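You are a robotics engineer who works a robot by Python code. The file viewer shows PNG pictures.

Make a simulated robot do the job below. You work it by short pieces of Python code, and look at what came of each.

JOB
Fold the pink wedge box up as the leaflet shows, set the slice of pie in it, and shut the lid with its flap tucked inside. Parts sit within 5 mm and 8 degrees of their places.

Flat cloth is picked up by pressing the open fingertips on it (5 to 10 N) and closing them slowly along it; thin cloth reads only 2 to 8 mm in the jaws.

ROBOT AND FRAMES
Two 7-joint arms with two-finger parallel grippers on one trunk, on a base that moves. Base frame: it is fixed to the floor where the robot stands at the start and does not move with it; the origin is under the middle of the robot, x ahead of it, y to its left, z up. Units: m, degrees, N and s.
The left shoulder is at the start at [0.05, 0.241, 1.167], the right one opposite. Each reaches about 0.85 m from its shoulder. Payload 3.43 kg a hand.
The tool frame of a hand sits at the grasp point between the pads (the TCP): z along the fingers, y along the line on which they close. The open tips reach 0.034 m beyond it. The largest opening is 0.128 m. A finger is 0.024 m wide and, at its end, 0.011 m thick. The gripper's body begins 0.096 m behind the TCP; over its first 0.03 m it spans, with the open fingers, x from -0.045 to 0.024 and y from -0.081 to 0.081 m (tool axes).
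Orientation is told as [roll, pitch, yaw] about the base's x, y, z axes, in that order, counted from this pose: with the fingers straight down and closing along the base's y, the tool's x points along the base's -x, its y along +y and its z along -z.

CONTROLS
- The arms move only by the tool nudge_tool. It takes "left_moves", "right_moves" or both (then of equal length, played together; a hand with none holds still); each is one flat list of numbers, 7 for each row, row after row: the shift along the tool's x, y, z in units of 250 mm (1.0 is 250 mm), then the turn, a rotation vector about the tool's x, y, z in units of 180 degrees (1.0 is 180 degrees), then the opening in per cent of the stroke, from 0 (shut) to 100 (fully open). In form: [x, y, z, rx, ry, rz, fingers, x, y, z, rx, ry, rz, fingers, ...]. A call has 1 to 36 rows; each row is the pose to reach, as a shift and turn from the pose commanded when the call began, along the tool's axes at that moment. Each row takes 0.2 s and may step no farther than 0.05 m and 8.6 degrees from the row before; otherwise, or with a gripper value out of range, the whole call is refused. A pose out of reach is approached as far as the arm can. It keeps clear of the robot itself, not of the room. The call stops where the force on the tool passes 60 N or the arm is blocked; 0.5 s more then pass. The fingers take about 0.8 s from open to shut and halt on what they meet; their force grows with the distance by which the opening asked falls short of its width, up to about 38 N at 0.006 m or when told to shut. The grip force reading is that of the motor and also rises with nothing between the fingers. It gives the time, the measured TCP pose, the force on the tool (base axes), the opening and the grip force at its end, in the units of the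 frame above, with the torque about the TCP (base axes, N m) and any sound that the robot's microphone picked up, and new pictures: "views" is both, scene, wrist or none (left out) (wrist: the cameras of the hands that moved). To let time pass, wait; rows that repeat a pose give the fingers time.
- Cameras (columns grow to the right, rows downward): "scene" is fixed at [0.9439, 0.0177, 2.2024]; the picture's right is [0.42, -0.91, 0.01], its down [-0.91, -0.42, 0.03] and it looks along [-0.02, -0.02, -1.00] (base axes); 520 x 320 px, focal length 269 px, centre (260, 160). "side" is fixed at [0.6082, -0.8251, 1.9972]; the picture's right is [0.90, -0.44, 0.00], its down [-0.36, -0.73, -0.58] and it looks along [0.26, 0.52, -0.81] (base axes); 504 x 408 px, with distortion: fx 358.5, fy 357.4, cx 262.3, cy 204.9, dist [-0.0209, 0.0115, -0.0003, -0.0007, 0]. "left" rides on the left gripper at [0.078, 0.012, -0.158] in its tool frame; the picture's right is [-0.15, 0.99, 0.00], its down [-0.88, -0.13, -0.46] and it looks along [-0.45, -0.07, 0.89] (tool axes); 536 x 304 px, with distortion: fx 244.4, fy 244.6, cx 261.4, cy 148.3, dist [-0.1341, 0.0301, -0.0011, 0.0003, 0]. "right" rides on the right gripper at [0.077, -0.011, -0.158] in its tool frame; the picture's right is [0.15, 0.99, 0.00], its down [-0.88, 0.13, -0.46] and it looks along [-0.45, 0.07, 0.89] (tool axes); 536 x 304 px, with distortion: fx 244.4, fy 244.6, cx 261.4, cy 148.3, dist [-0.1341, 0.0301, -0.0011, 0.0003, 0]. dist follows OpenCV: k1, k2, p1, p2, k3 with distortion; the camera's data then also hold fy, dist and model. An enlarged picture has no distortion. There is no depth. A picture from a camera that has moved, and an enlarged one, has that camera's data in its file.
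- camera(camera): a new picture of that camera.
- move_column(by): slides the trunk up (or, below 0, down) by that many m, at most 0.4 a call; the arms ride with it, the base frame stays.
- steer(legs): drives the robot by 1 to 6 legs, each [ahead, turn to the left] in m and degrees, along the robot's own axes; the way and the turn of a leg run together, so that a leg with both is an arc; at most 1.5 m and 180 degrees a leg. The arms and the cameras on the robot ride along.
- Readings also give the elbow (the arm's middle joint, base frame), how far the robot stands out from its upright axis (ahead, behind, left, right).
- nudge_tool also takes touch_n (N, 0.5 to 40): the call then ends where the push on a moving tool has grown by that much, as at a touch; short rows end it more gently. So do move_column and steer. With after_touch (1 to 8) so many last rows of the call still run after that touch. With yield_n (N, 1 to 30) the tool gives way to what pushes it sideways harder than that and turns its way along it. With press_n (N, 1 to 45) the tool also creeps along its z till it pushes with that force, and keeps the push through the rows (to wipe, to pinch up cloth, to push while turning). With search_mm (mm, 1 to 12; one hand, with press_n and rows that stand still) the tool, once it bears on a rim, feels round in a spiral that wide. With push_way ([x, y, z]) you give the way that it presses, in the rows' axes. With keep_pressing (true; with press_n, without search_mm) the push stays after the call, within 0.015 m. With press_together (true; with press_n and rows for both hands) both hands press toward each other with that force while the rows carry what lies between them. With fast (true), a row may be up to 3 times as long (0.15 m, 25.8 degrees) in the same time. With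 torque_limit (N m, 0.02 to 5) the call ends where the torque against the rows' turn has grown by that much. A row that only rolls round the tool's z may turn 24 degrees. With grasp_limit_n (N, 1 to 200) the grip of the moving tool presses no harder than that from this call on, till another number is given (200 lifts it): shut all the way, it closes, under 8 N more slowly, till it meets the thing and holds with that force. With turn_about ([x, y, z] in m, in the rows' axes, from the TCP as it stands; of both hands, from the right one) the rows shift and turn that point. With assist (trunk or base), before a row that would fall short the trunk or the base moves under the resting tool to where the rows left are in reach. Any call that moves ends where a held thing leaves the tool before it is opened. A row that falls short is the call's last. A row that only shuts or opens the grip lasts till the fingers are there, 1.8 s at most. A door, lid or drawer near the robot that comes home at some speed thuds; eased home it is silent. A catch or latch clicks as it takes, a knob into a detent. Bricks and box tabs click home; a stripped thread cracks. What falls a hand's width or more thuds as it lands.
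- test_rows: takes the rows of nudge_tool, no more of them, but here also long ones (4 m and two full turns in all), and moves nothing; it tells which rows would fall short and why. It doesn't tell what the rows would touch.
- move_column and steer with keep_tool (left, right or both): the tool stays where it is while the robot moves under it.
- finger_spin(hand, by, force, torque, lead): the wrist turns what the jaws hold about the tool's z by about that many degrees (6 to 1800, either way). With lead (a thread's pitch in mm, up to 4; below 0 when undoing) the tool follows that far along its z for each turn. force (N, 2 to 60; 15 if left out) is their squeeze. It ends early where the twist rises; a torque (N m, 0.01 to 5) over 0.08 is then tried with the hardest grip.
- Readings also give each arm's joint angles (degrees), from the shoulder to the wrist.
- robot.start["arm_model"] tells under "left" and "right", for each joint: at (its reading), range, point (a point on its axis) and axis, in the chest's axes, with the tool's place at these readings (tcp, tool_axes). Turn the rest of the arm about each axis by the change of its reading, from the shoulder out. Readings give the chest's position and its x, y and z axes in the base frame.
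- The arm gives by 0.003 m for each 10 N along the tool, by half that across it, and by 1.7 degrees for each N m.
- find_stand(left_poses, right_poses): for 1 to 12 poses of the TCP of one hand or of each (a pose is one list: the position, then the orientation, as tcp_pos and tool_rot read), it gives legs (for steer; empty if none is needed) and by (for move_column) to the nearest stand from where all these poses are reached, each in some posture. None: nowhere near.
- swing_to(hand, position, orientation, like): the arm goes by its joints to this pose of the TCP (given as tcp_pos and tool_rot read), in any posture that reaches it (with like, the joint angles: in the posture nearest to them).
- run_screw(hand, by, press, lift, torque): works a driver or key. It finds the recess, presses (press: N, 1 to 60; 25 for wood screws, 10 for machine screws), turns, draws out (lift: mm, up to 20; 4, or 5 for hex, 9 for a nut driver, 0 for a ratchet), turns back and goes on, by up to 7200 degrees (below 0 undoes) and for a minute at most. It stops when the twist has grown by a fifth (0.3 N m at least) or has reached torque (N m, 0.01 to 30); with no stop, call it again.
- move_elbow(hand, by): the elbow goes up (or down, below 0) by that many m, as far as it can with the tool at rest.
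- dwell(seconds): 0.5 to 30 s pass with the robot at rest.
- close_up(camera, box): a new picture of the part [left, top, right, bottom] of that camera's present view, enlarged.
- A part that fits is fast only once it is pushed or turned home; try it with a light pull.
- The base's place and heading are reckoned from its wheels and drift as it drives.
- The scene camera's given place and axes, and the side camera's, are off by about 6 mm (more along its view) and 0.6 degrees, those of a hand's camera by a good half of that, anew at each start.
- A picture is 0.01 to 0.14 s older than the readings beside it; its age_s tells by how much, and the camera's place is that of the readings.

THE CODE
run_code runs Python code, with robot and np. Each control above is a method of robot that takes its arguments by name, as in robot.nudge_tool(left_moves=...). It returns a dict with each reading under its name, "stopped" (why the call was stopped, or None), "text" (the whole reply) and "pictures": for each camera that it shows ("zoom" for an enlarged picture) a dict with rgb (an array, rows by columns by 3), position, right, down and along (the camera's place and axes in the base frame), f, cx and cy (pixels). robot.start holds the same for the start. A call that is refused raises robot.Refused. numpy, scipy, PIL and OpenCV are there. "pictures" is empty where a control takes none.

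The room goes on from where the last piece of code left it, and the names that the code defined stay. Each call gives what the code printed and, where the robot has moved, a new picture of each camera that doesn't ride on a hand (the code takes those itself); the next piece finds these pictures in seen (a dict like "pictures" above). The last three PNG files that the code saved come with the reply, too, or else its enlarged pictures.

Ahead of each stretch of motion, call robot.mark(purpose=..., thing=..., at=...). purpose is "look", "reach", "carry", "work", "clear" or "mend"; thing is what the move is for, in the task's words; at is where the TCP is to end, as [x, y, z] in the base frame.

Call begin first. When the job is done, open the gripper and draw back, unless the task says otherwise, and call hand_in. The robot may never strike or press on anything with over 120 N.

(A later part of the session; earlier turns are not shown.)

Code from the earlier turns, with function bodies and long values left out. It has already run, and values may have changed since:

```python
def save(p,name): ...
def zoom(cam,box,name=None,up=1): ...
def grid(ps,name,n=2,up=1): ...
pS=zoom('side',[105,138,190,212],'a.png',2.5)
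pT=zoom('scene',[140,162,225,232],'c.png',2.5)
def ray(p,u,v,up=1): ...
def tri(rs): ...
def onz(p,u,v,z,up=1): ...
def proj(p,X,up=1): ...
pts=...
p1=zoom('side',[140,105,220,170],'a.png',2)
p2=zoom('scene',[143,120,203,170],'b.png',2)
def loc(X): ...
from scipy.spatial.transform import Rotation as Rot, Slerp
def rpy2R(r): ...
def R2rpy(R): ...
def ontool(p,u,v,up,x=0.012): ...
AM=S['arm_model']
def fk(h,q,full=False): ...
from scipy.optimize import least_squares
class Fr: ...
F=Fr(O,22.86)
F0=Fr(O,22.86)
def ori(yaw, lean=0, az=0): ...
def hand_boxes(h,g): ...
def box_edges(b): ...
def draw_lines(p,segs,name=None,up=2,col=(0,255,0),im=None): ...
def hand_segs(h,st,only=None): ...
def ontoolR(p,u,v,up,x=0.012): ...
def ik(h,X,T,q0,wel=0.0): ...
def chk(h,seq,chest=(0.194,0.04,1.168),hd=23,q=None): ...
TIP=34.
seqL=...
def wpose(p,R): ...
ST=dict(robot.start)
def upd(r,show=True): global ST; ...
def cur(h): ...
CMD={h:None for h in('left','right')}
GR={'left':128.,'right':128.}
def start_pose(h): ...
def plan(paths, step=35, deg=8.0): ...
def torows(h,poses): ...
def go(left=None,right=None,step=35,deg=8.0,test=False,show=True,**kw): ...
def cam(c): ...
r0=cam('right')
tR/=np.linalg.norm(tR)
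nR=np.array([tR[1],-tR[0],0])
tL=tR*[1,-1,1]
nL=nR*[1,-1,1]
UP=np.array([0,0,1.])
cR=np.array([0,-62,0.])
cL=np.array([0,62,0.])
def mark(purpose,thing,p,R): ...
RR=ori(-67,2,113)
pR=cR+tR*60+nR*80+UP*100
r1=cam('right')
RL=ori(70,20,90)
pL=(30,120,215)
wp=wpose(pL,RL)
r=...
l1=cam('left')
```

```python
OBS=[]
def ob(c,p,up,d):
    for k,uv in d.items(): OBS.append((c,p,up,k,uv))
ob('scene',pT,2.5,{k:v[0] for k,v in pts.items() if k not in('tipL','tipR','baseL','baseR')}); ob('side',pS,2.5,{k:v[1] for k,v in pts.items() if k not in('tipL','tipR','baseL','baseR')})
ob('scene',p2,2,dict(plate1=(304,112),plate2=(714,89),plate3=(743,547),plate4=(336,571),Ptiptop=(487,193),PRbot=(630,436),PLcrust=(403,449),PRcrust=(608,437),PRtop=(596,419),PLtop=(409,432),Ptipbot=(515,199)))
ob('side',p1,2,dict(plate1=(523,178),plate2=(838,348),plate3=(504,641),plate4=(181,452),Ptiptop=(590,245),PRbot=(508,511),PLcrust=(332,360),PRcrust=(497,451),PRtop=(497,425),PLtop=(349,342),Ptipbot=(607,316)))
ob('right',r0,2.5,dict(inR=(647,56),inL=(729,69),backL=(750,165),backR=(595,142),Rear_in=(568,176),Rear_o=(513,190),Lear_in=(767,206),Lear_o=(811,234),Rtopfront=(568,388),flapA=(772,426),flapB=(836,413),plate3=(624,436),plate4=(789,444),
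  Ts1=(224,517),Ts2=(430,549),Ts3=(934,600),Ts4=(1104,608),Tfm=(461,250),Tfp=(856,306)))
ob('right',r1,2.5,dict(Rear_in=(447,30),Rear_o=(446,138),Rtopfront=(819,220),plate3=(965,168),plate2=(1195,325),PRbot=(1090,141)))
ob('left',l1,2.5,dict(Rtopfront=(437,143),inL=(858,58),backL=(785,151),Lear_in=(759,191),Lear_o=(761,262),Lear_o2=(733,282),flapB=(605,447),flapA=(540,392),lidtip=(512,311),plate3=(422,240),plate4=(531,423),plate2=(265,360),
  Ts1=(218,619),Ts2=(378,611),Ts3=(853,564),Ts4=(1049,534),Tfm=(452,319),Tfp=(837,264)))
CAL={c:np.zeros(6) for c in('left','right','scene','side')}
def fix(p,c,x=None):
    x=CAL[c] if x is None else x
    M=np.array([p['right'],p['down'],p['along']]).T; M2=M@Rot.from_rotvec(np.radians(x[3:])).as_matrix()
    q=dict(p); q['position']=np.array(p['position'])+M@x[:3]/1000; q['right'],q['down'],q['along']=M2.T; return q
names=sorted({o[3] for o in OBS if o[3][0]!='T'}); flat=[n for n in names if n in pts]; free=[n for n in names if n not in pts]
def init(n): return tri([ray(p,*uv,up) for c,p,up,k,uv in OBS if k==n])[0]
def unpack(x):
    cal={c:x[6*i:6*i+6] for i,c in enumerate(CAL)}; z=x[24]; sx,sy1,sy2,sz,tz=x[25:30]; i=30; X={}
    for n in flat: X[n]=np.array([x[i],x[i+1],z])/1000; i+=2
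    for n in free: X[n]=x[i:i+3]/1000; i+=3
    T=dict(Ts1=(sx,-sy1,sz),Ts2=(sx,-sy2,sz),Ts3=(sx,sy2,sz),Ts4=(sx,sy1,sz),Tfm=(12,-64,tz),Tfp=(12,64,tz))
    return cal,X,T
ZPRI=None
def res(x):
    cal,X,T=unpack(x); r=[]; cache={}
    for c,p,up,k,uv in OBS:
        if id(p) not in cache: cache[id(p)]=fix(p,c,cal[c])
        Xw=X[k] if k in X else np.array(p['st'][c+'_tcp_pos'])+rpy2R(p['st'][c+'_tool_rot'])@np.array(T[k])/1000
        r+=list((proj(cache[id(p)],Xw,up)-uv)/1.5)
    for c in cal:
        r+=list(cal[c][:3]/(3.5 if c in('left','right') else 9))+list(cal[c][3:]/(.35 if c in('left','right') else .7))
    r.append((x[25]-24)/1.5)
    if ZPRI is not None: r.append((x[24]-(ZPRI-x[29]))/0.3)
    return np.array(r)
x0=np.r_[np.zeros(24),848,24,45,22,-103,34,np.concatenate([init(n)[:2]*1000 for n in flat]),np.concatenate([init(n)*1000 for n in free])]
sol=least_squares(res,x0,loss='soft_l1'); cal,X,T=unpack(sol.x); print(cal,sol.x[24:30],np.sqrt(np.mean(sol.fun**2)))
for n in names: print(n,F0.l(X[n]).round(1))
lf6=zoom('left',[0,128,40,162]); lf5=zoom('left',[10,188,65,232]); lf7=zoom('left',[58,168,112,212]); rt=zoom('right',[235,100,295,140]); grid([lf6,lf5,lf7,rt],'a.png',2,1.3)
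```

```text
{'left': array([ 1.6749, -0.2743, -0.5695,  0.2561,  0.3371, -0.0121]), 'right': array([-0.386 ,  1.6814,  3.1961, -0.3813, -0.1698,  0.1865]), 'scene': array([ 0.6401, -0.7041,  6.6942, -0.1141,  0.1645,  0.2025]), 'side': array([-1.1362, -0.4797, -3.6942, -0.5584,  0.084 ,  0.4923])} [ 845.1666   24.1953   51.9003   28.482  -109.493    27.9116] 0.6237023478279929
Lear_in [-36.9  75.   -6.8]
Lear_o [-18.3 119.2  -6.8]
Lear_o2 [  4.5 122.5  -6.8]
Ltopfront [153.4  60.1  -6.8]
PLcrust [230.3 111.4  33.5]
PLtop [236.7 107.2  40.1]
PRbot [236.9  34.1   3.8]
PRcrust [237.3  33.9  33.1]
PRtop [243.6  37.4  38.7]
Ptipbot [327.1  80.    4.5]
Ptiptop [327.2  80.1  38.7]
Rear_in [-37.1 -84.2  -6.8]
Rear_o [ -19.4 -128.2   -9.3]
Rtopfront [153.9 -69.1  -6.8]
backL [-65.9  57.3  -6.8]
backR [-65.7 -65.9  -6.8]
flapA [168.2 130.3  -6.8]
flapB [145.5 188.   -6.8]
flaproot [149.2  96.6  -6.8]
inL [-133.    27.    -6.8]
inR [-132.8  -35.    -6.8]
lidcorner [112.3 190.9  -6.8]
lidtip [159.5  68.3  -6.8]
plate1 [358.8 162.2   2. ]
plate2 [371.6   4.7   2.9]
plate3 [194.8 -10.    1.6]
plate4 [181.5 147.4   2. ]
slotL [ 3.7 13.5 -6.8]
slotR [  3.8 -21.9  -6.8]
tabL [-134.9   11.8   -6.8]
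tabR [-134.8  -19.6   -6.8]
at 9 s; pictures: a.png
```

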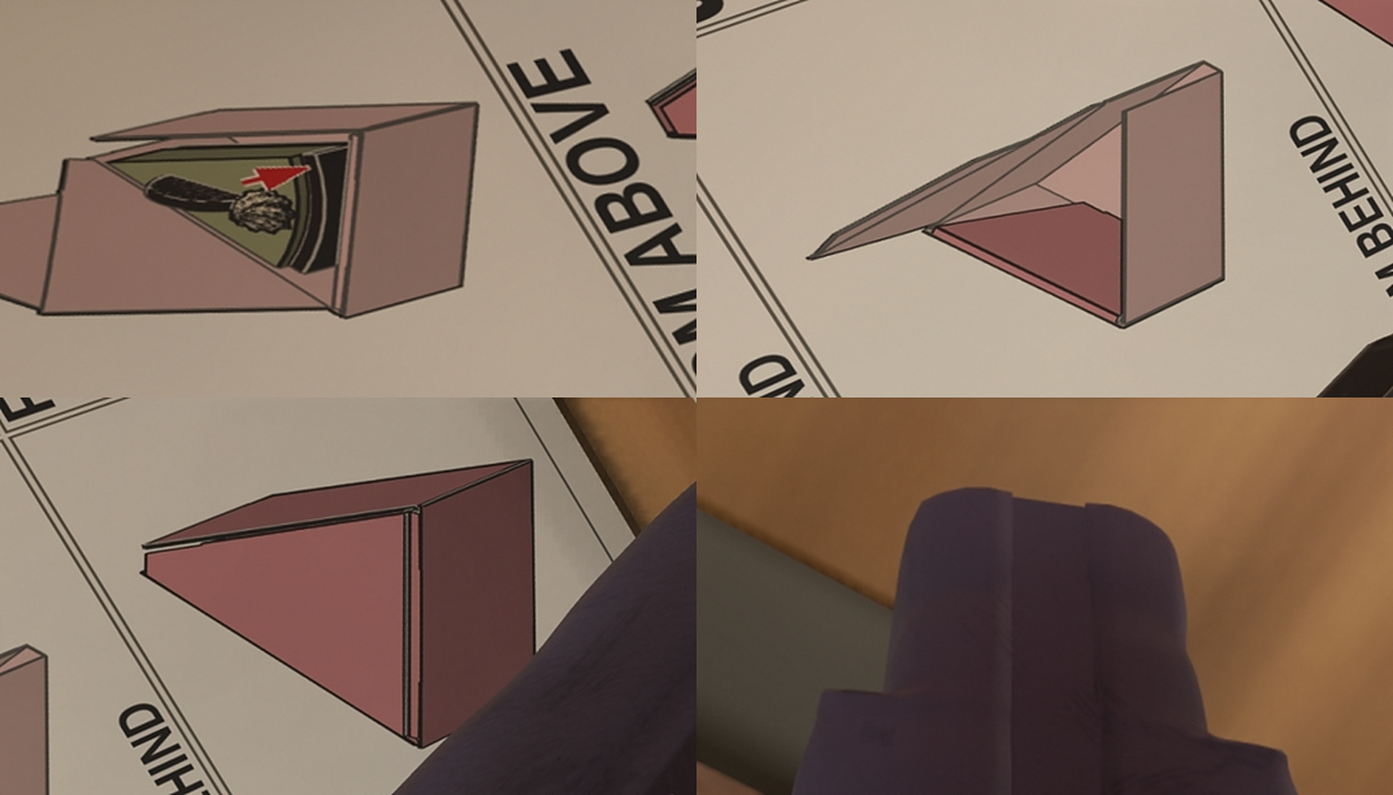

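```python
CAL.update(cal); XW=dict(X)
F=Fr(F0.w((-0.7,-4.1,-8.4)),22.86)
def samp(b,ds=6):
    g=[np.linspace(lo,hi,max(2,int((hi-lo)/ds)+1)) for lo,hi in b]; A=np.stack(np.meshgrid(*g,indexing='ij'),-1).reshape(-1,3)
    m=np.zeros(len(A),bool)
    for i,(lo,hi) in enumerate(b): m|=(A[:,i]==lo)|(A[:,i]==hi)
    return A[m]
def hand_pts(h,p,R,g,ds=8): return {k:(samp(b,ds)-[0,0,TIP])@R.T+p for k,b in hand_boxes(h,g).items()}
def dist_hand(h,p,R,g,Q,only=None):
    q=(Q-p)@R+[0,0,TIP]; best=(1e9,None)
    for k,b in hand_boxes(h,g).items():
        if only and not only(k): continue
        b=np.array(b,float); d=np.maximum(b[:,0]-q,q-b[:,1]); dd=np.linalg.norm(np.maximum(d,0),axis=1)+np.minimum(d.max(1),0)
        if dd.min()<best[0]: best=(round(float(dd.min()),1),k)
    return best
def hh(L,Rr_):
    return min((*dist_hand('right',np.array(Rr_[0],float),Rr_[1],Rr_[2],Q),k) for k,Q in hand_pts('left',np.array(L[0],float),L[1],L[2]).items())
def wallpose(side,s,th,rad,lean,yaw=None):
    c,t,n,y,az=(cR,tR,nR,-67.07,-67.07) if side=='R' else (cL,tL,nL,67.07,67.07)
    R=ori(y,lean,az); a=np.radians(th); E=c+t*s+rad*(n*np.cos(a)+UP*np.sin(a))
    return (E-12*R[:,0],R,0)
RLh=ori(85,42,85); pLh=np.array([42,12,1.6+12*np.sin(np.radians(42))])
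for a in [(0,66,-2),(25,61,10),(45,58,25),(80,50,32),(115,50,35)]: print(a,hh((pLh,RLh,0),wallpose('R',60,*a)))
pR,RR,_=wallpose('R',60,0,65,-2)
Lp=[(pLh+[0,22,70],RLh,0),(pLh+UP*14,RLh,0,22)]; Rp=[(pR+UP*45,RR,0),(pR+UP*14,RR,0)]
t=go(Lp,Rp,test=True)
if t.startswith('every'):
    mark('reach','floor of the box',pLh,RLh)
    go(Lp,Rp)
    l2=cam('left'); r2=cam('right'); grid([l2],'a.png',1,2.5);grid([r2],'b.png',1,2.5)
```

```text
(0, 66, -2) (58.4, 'cam', 'cam')
(25, 61, 10) (86.5, 'cam', 'cam')
(45, 58, 25) (83.4, 'tipp', 'tipm')
(80, 50, 32) (57.2, 'tipp', 'tipm')
(115, 50, 35) (31.6, 'tipp', 'tipm')
8 rows: every row is in reach
t 11.1 stopped: None ["left joints allow a turn about the tool's z of: [300.0, -80.0]", "right joints allow a turn about the tool's z of: [240.0, -120.0]"]
  left tip [41.6 10.8 23.8] z [-0.056 -0.668 -0.742] F [0.5 0.3 1. ] g 0.0 gf 26.9 q [81, 41, -95, 93, 118, -51, 123]
  right tip [  86.  -104.6   23.7] z [ 0.016 -0.033 -0.999] F [0.6 0.2 0.5] g 0.1 gf 29.9 q [108, 15, -122, 82, -69, 68, -55]
at 11 s; pictures: scene, side, a.png, b.png
```

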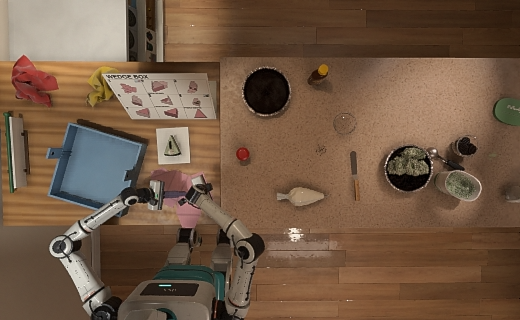

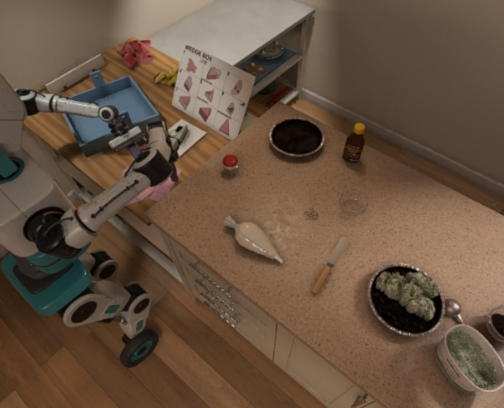

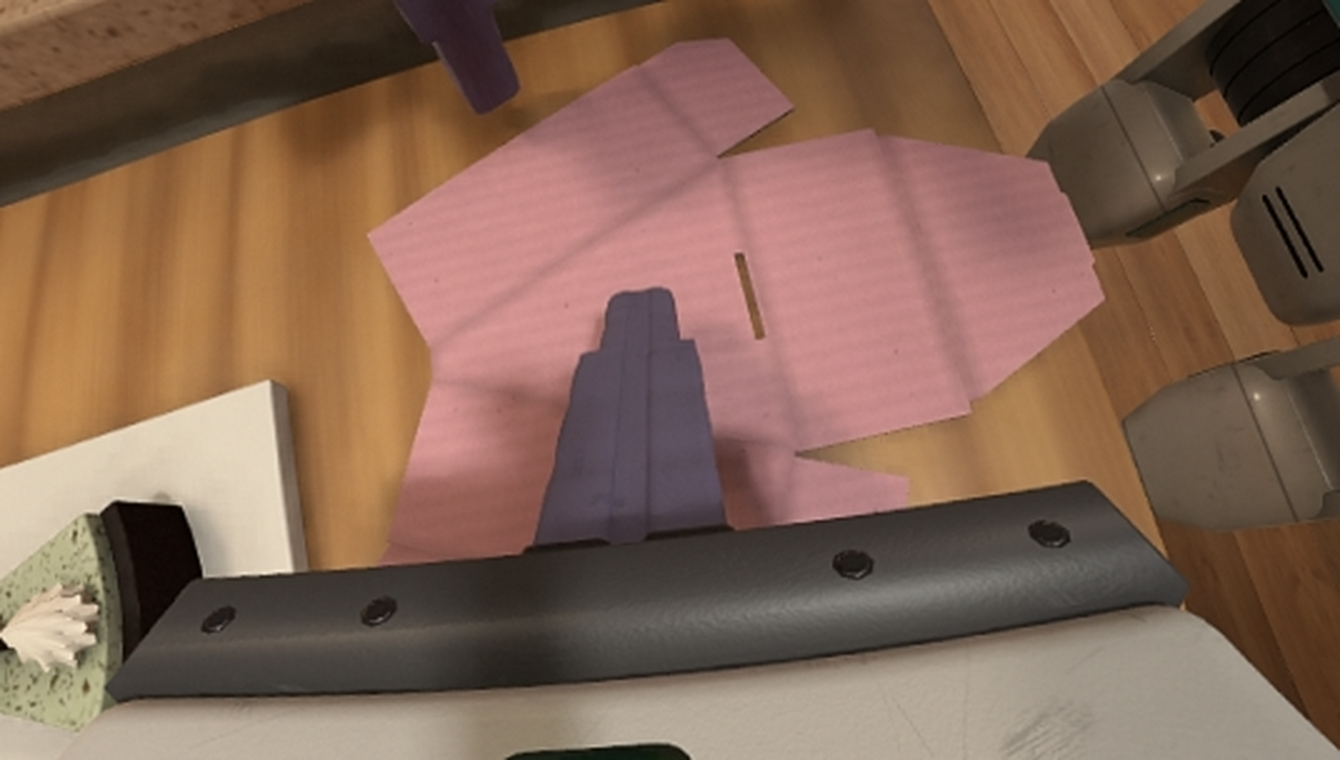

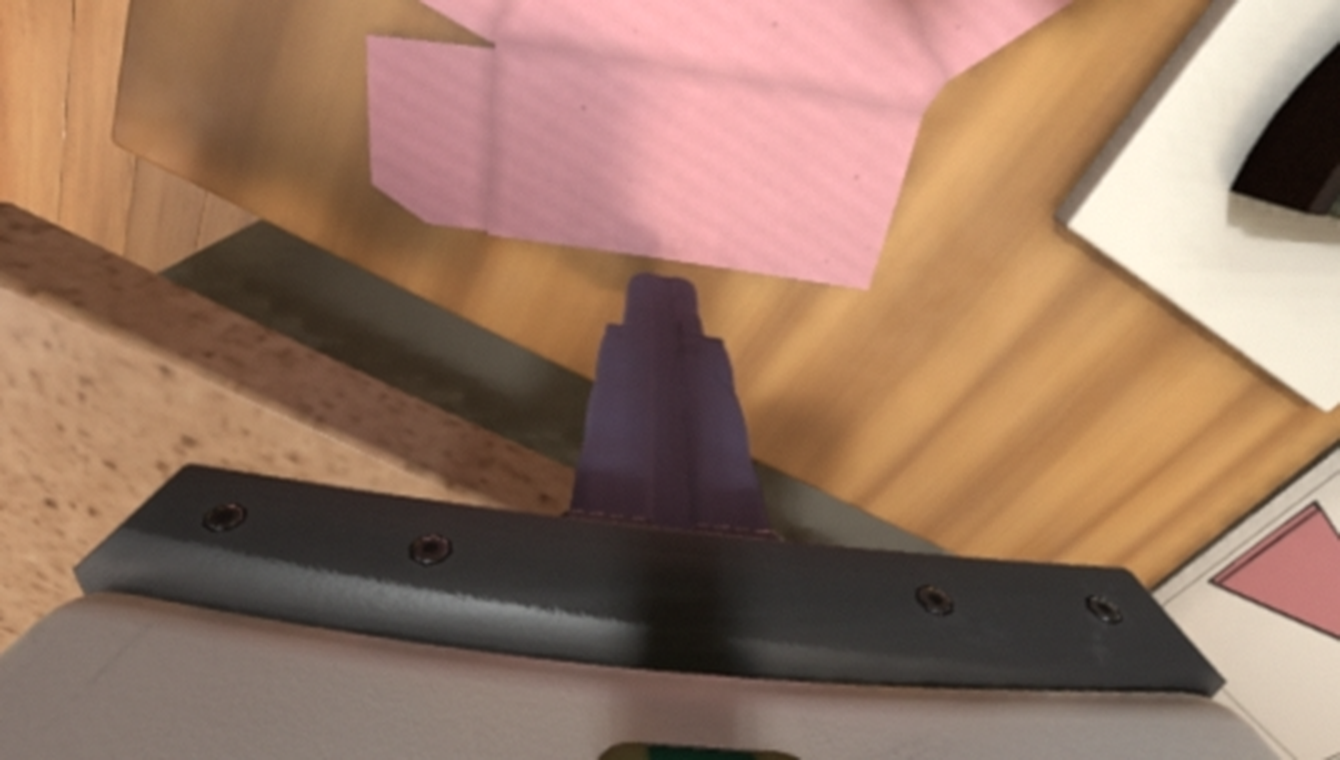

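```python
CMD['right']=(CMD['right'][0]+[0.7,4.1,8.4],CMD['right'][1])
def setF(Fn):
    global F
    for h in CMD:
        if CMD[h] is not None: CMD[h]=(Fn.l(F.w(CMD[h][0])),Fn.R.T@F.R@CMD[h][1])
    F=Fn
def lz(p,c,u,v,w,up): return F.l(onz(fix(p,c),u,v,F.O[2]+w/1000,up))
def sh(X,side): 
    c,t,n=(cR,tR,nR) if side=='R' else (cL,tL,nL); d=np.array(X)-c; return np.array([d@t,d@n,d[2]]).round(1)
print(sh(lz(r2,'right',868,290,1.6,2.5),'R'),sh(lz(r2,'right',488,235,1.6,2.5),'R'),sh(lz(l2,'left',368,235,1.6,2.5),'R'))
def hold(h,N=15,n=8):
    p,R=start_pose(h)
    return go(**{h:[(p,R,None)]*n},press_n=N,push_way=[float(x) for x in R.T@(-UP)],keep_pressing=True)
mark('work','hold the floor of the box down',pLh,RLh)
hold('left')
pR,RR,_=wallpose('R',60,0,64.5,-2)
mark('reach','edge of the right side wall',pR,RR)
go(right=[(pR+UP*5,RR,0),(pR-UP*12,RR,0,2)],touch_n=3)
a=zoom('left',[165,25,235,80]); b=zoom('right',[230,85,300,130]); grid([a,b],'a.png',1,2)
print(sh(cur('right')[0],'R'))
```

```text
[139.6  62.8   1.6] [-0.6 62.6  1.6] [141.7  61.5   1.6]
t 12.8 stopped: None ["left joints allow a turn about the tool's z of: [290.0, -80.0]"]
  left tip [42.5 10.2  6.1] z [-0.053 -0.675 -0.736] F [-3.7  4.1 15.1] g 0.0 gf 26.8 q [78, 41, -95, 92, 117, -50, 120]
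  right tip [  84.3 -104.6   23.3] z [ 0.018 -0.034 -0.999] F [ 0.3  0.1 -0.2] g 0.1 gf 29.5 q [108, 15, -122, 82, -69, 68, -55]
t 15.2 stopped: stopped in row 7 (right hand): the force on the tool changed by as much as was asked; the commanded pose now lies on the row's line, as far along as the tool got ["right joints allow a turn about the tool's z of: [230.0, -120.0]", "stopped in row 7 (right hand): the force on the tool changed by as much as was asked; the commanded pose now lies on the row's line, as far along as the tool got"]
  left tip [42.5 10.1  6.1] z [-0.054 -0.675 -0.736] F [-3.2  2.7 14.8] g 0.0 gf 26.9 q [78, 41, -95, 92, 117, -50, 120]
  right tip [  82.5 -109.2   -0.4] z [ 0.018 -0.034 -0.999] F [-0.3  0.3  0.2] g 0.1 gf 29.6 q [105, 15, -124, 82, -71, 65, -54]
[57.6 75.6 -0.4]
at 15 s; pictures: scene, side, a.png
```

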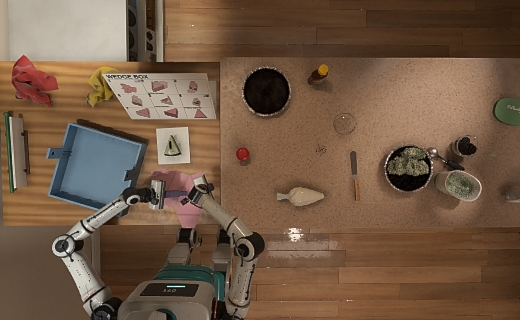

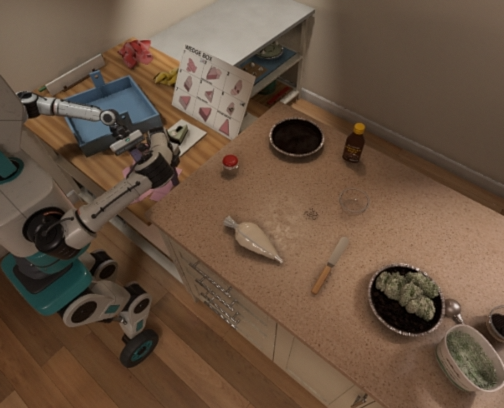

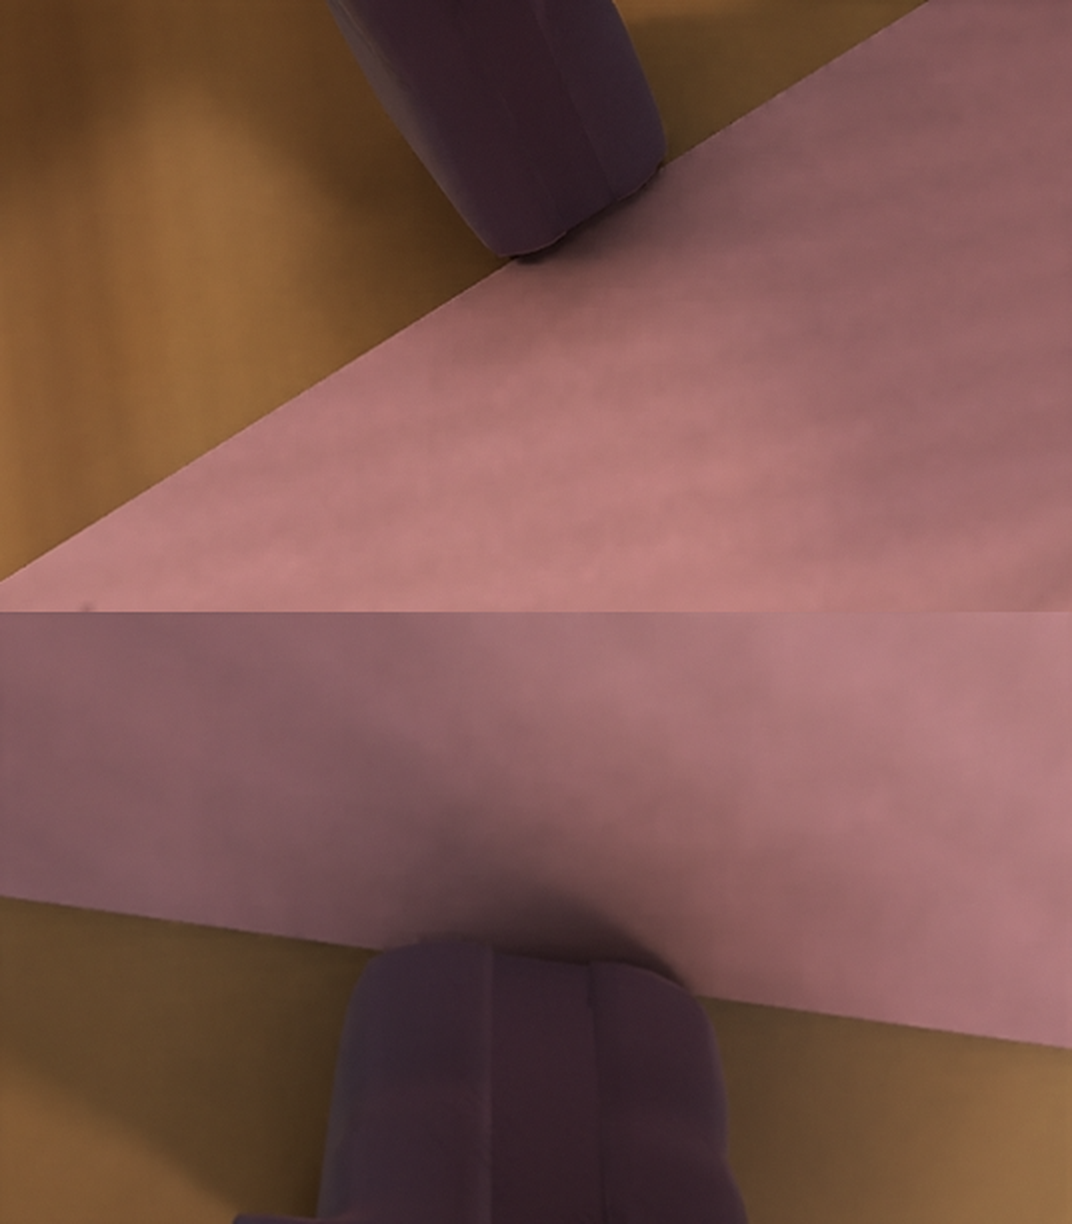

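```python
print(sh(lz(b,'right',0,894-608,1.6,2),'R'),sh(lz(b,'right',1070,1048-608,1.6,2),'R'),sh(lz(b,'right',480,941-608,1.6,2),'R'),sh(lz(a,'left',300,392,1.6,2),'R'))
p,R=cur('right')
go(right=[(p+nR*3.5+UP*0.5,R,0),(p+nR*3.5-UP*6,R,0,0.7)],touch_n=4)
a=zoom('left',[165,25,235,80]); b=zoom('right',[230,85,300,130]); grid([a,b],'a.png',1,2)
print(sh(cur('right')[0],'R'),ST['robot x, y, heading'],ST['chest position'])
```

```text
[26.5 64.1  1.6] [91.5 64.4  1.6] [55.1 62.9  1.6] [93.5 64.   1.6]
t 17.8 stopped: stopped in row 10 (right hand): the force on the tool changed by as much as was asked; the commanded pose now lies on the row's line, as far along as the tool got ["right joints allow a turn about the tool's z of: [240.0, -120.0]", "stopped in row 10 (right hand): the force on the tool changed by as much as was asked; the commanded pose now lies on the row's line, as far along as the tool got"]
  left tip [42.6 10.   6.1] z [-0.052 -0.675 -0.736] F [-2.8  2.9 14.9] g 0.0 gf 26.8 q [78, 41, -95, 92, 117, -50, 120]
  right tip [  85.5 -112.8   -2.6] z [ 0.018 -0.034 -0.999] F [0.4 0.1 1. ] g 0.1 gf 29.3 q [105, 15, -124, 82, -71, 65, -55]
[59.  80.1 -2.6] [0.1925, 0.0367, 23.2] [0.1895, 0.0366, 1.1659]
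at 18 s; pictures: scene, side, a.png
```

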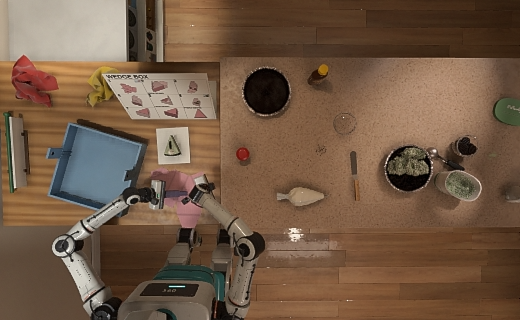

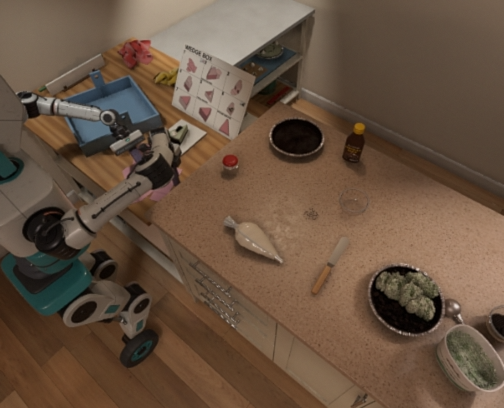

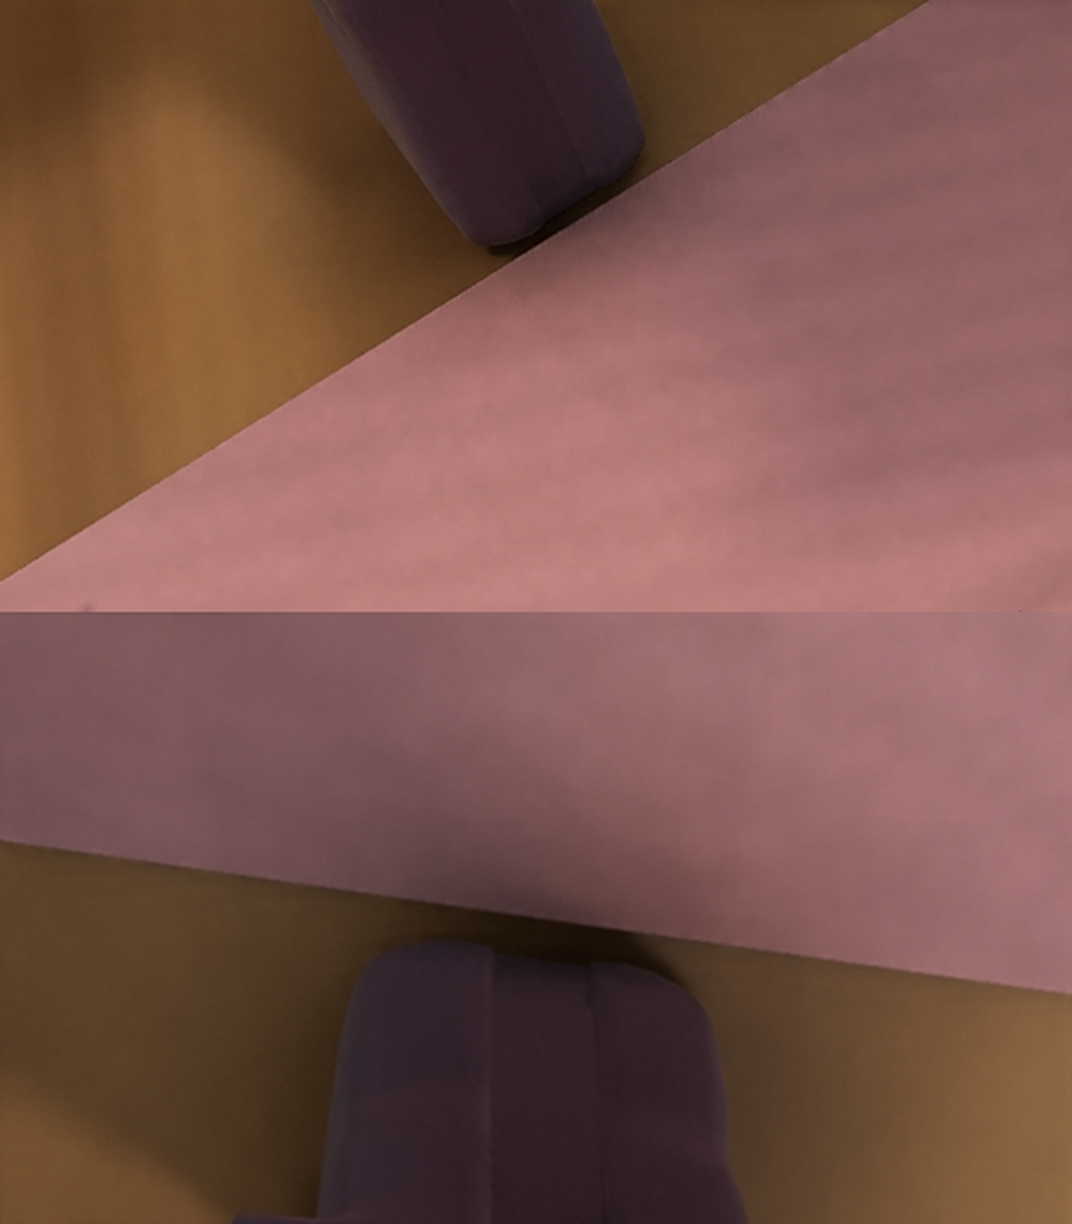

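```python
p,R=cur('right')
mark('work','fold the right side wall up',p-nR*9+UP*26,R)
way=[float(x) for x in R.T@(-nR)]
go(right=[(p-nR*1-UP*0.4,R,0)]*4,press_n=5,push_way=way,keep_pressing=True)
print(sh(cur('right')[0],'R'))
a=zoom('left',[165,25,235,80]); b=zoom('right',[230,85,300,130]); grid([a,b],'a.png',1,2)
```

```text
t 18.8 stopped: None ["right joints allow a turn about the tool's z of: [230.0, -120.0]"]
  left tip [42.4 10.   6. ] z [-0.057 -0.673 -0.737] F [-2.8  3.4 14.9] g 0.0 gf 26.9 q [78, 41, -95, 92, 117, -50, 120]
  right tip [  84.3 -110.5   -2.7] z [ 0.02  -0.037 -0.999] F [ 2.2 -3.5  1.6] g 0.1 gf 30.1 q [105, 15, -124, 82, -72, 65, -54]
[58.8 77.5 -2.7]
at 19 s; pictures: scene, side, a.png
```

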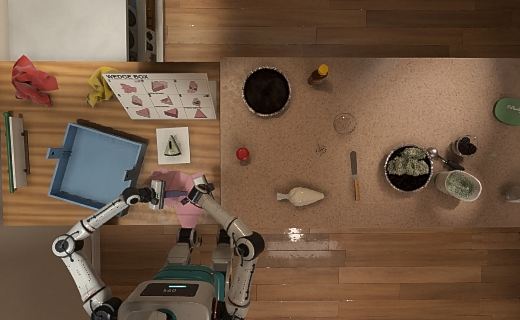

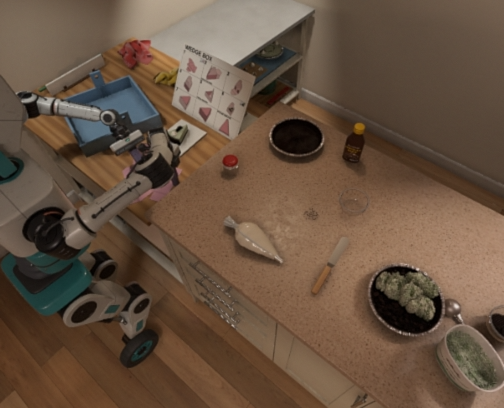

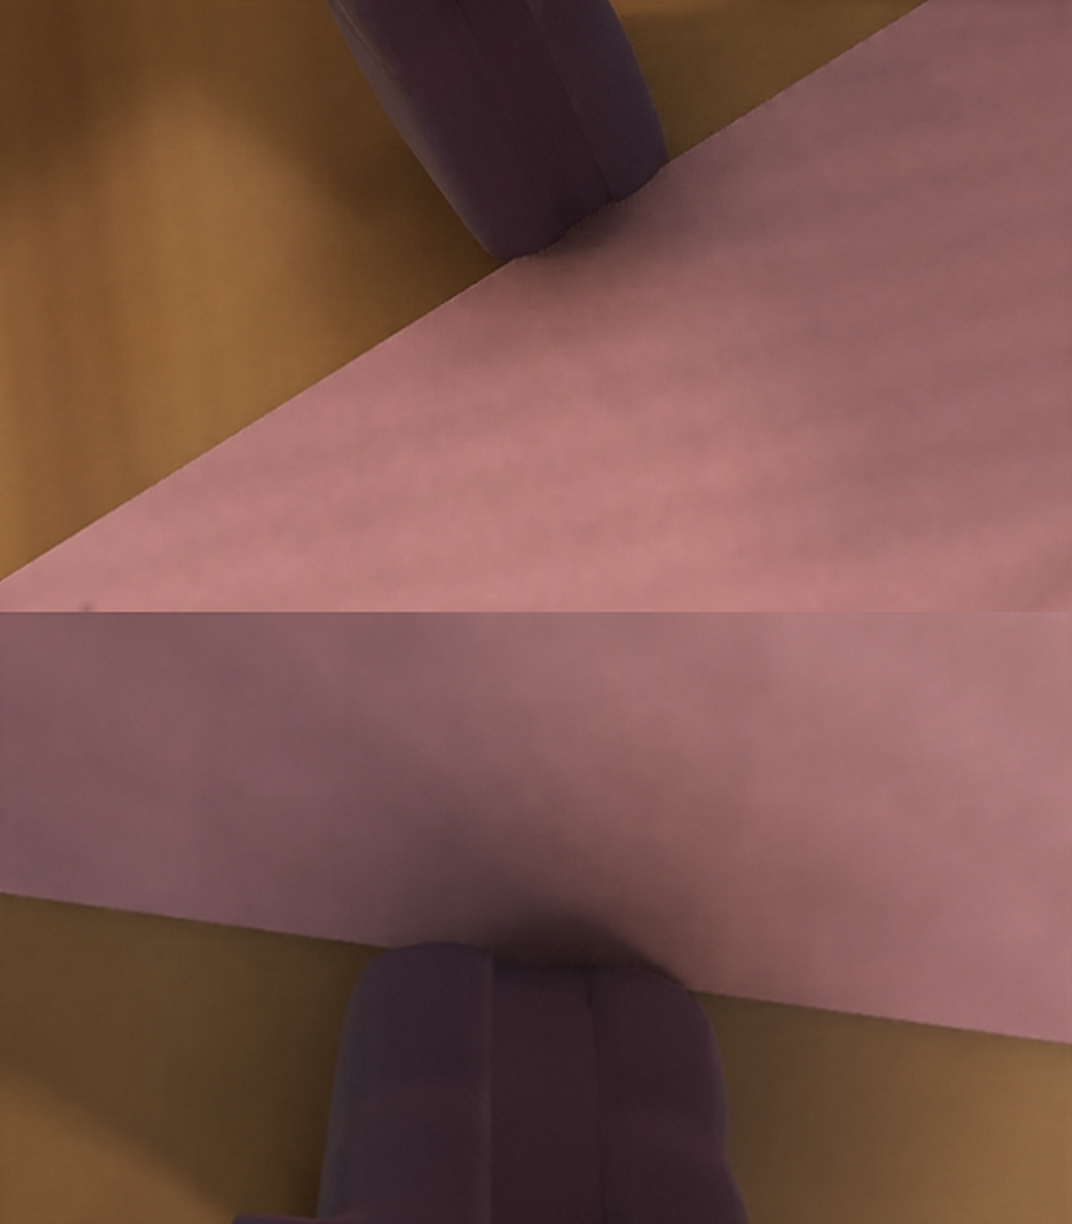

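```python
p,R=cur('right'); pR0=p.copy()
path=[(p+62.5*(nR*(np.cos(np.radians(t))-1)+UP*np.sin(np.radians(t))),R,0) for t in (2,5,9,13,17,21,25,28,30)]
go(right=path,press_n=5,push_way=way,keep_pressing=True)
print(sh(cur('right')[0],'R'),ST['right_moment'])
l3=cam('left'); r3=cam('right'); grid([l3,r3],'a.png',1,2)
```

```text
t 21.0 stopped: None ["right joints allow a turn about the tool's z of: [240.0, -120.0]"]
  left tip [42.7  9.9  6.1] z [-0.054 -0.675 -0.736] F [-3.3  2.9 14.9] g 0.0 gf 26.9 q [78, 41, -95, 92, 117, -50, 120]
  right tip [ 77.3 -92.   27.8] z [ 0.021 -0.031 -0.999] F [0.  0.  0.4] g 0.1 gf 30.0 q [108, 14, -121, 83, -70, 68, -53]
[59.5 57.7 27.8] [0.01, -0.01, -0.03]
at 21 s; pictures: scene, side, a.png
```

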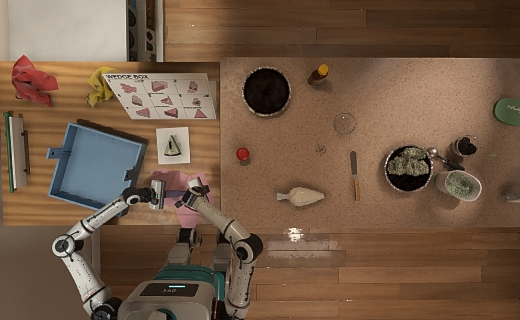

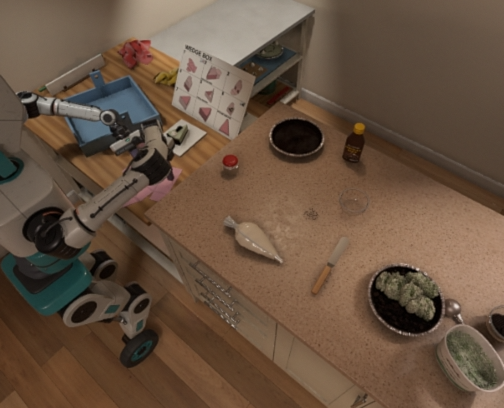

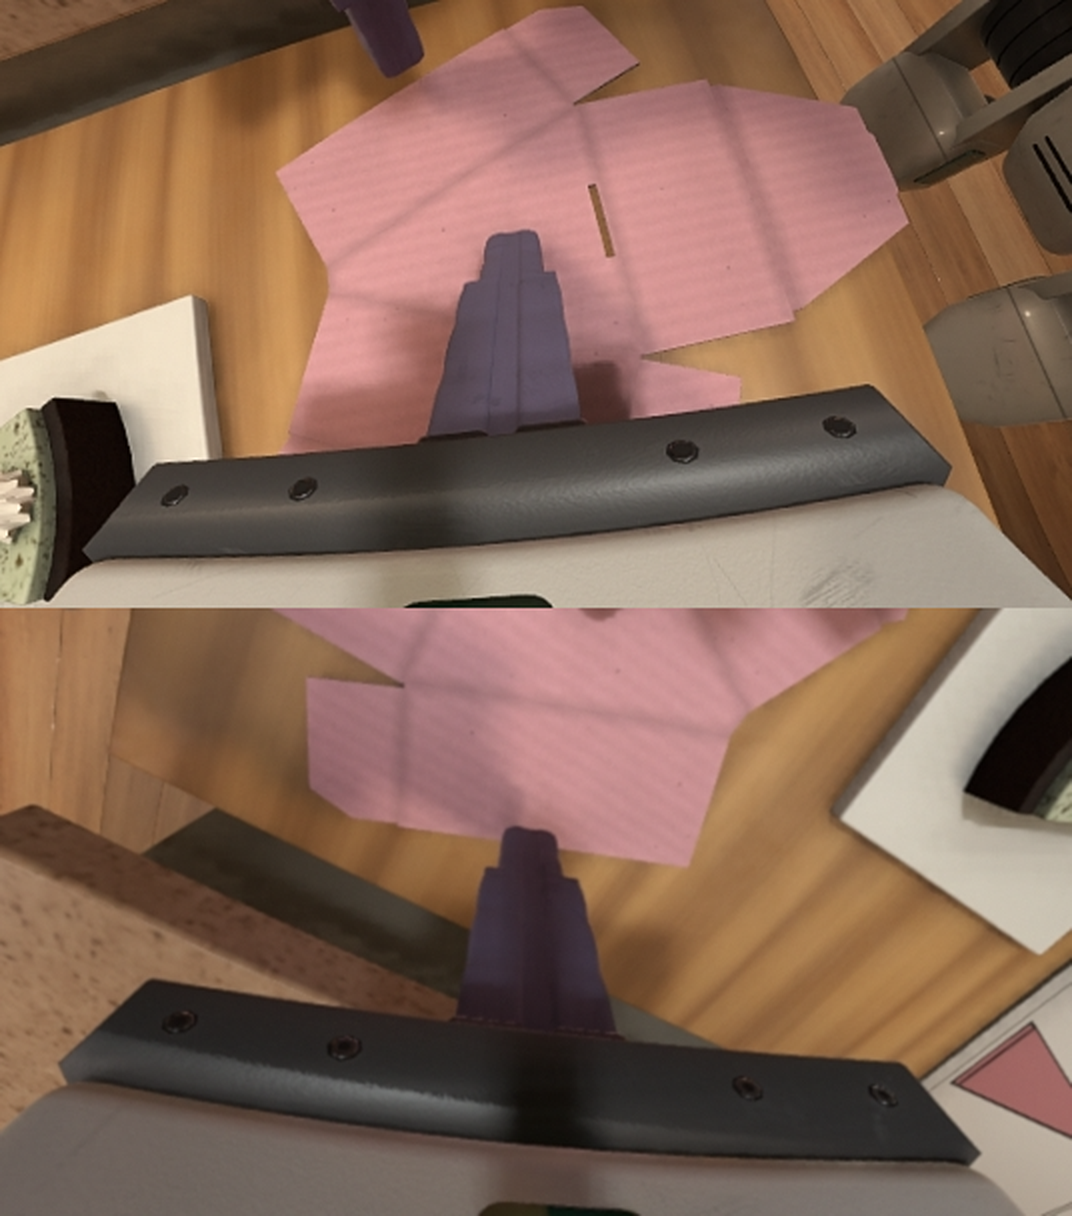

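```python
a2=zoom('left',[165,25,235,80]); a3=zoom('left',[270,5,340,60]); grid([a,a2,a3],'a.png',2,1.3)
print(sh(lz(r3,'right',689,866-608,1.6,2),'R'),sh(lz(l3,'left',276,173,1.6,2),'R'))
def tl_(*obs): 
    x,e=tri([ray(fix(p,c),u,v,up) for p,c,u,v,up in obs]); return F.l(x),np.round(np.array(e)*1000,1)
for A,B in [((276,173),(689,866-608)),((638,63),(306,678-608)),((582,6),(309,787-608)),((574,104),(404,685-608))]:
    x,e=tl_((l3,'left',*A,2),(r3,'right',*B,2)); print(sh(x,'R'),e)
zoom('side',[135,160,190,205],'b.png',2);
```

```text
[141.4  63.4   1.6] [141.1  63.9   1.6]
[140.8  62.9   2.8] [0. 0.]
[-40.4   3.    1.4] [0.4 0.4]
[-40.1  49.6   3.1] [0.3 0.3]
[1.2 0.9 3.6] [0.1 0.1]
at 21 s; pictures: a.png, b.png
```

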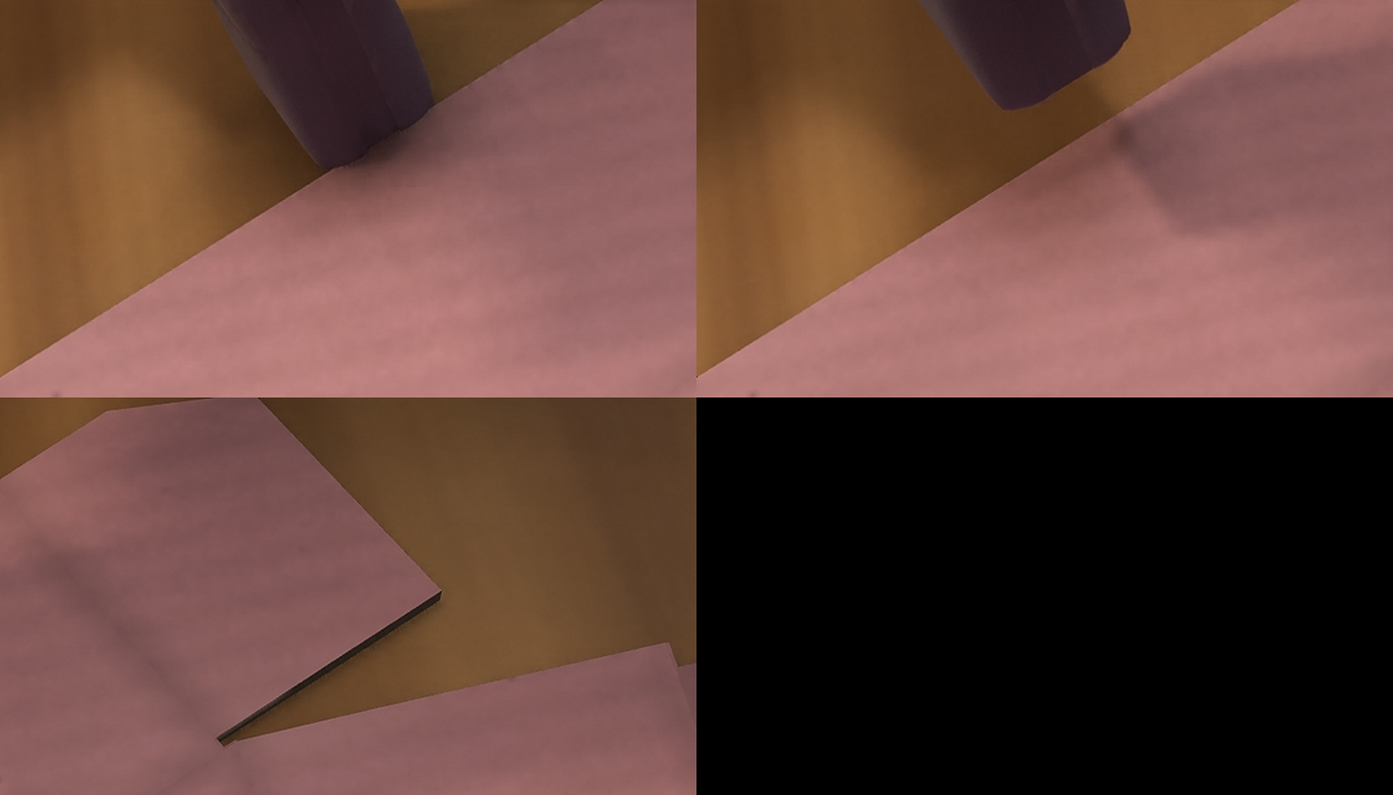

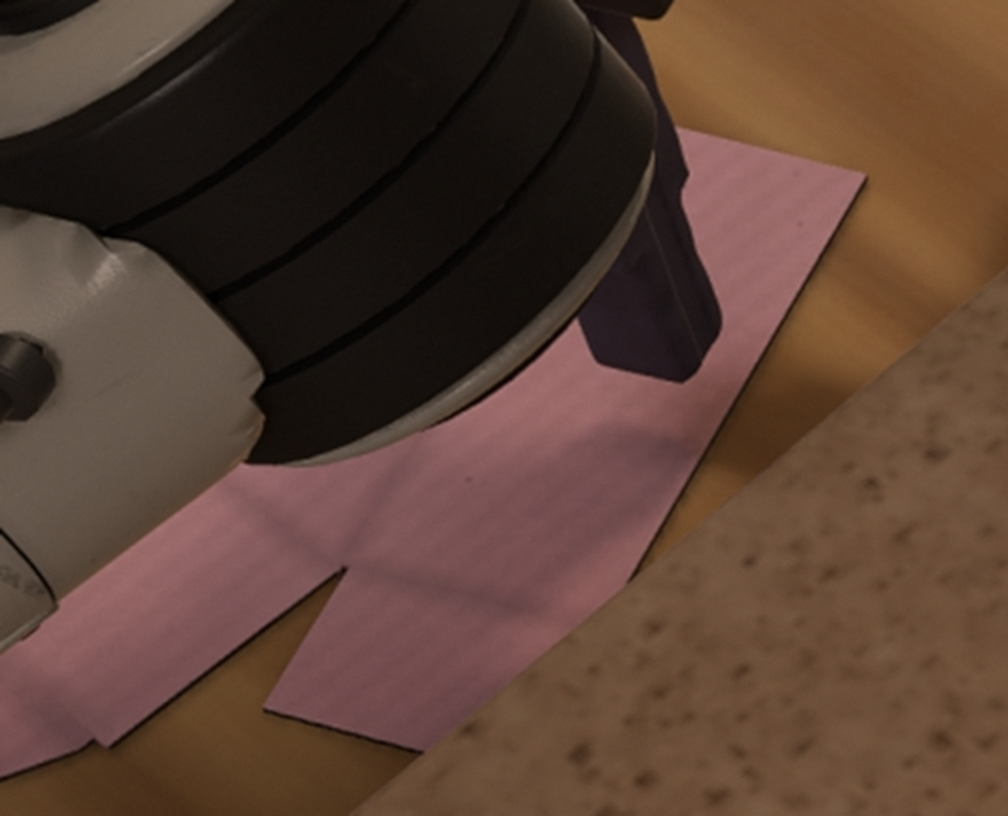

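```python
def wp_(side,s,n,w): 
    c,t,nn=(cR,tR,nR) if side=='R' else (cL,tL,nL); return c+t*s+nn*n+UP*w
RR=ori(-67.07,1,112.93)
mark('mend','edge of the right side wall',wp_('R',62,77,-2.7),RR)
go(right=[(wp_('R',62,81,8),RR,0,16),(wp_('R',62,80.5,-2.3),RR,0,5)])
print(sh(cur('right')[0],'R'))
p,R=cur('right'); d=sh(p,'R'); pc=CMD['right'][0]
q=pc-nR*(d[1]-77.2)-UP*(d[2]+2.7)
go(right=[(q,RR,0,2),(q-UP*3,RR,0,2),(q-UP*3-nR*2,RR,0)])
print(sh(cur('right')[0],'R'),sh(CMD['right'][0],'R'))
a=zoom('left',[165,25,235,80]); b=zoom('right',[230,85,300,130]); c=zoom('side',[165,170,185,188]); grid([a,b],'a.png',1,2); grid([c],'b.png',1,2)
```

```text
t 22.9 stopped: None ["right joints allow a turn about the tool's z of: [240.0, -110.0]"]
  left tip [42.6  9.9  6.1] z [-0.054 -0.675 -0.736] F [-2.1  2.7 14.3] g 0.0 gf 26.5 q [78, 41, -95, 92, 117, -50, 120]
  right tip [  88.9 -113.4   -2.5] z [ 0.002 -0.018 -1.   ] F [0.8 0.5 0. ] g 0.1 gf 29.0 q [104, 16, -122, 80, -71, 66, -57]
[61.9 82.  -2.5]
t 24.2 stopped: None ["right joints allow a turn about the tool's z of: [240.0, -110.0]"]
  left tip [42.7  9.8  6.1] z [-0.054 -0.675 -0.736] F [-2.1  3.  14. ] g 0.0 gf 26.2 q [78, 41, -95, 92, 117, -50, 120]
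  right tip [  87. -108.   -4.] z [ 0.006 -0.018 -1.   ] F [ 0.3 -5.2  4.8] g 0.1 gf 29.2 q [104, 15, -122, 80, -71, 66, -56]
[62.2 76.3 -4. ] [62.  73.7 -5.5]
at 24 s; pictures: scene, side, a.png, b.png
```

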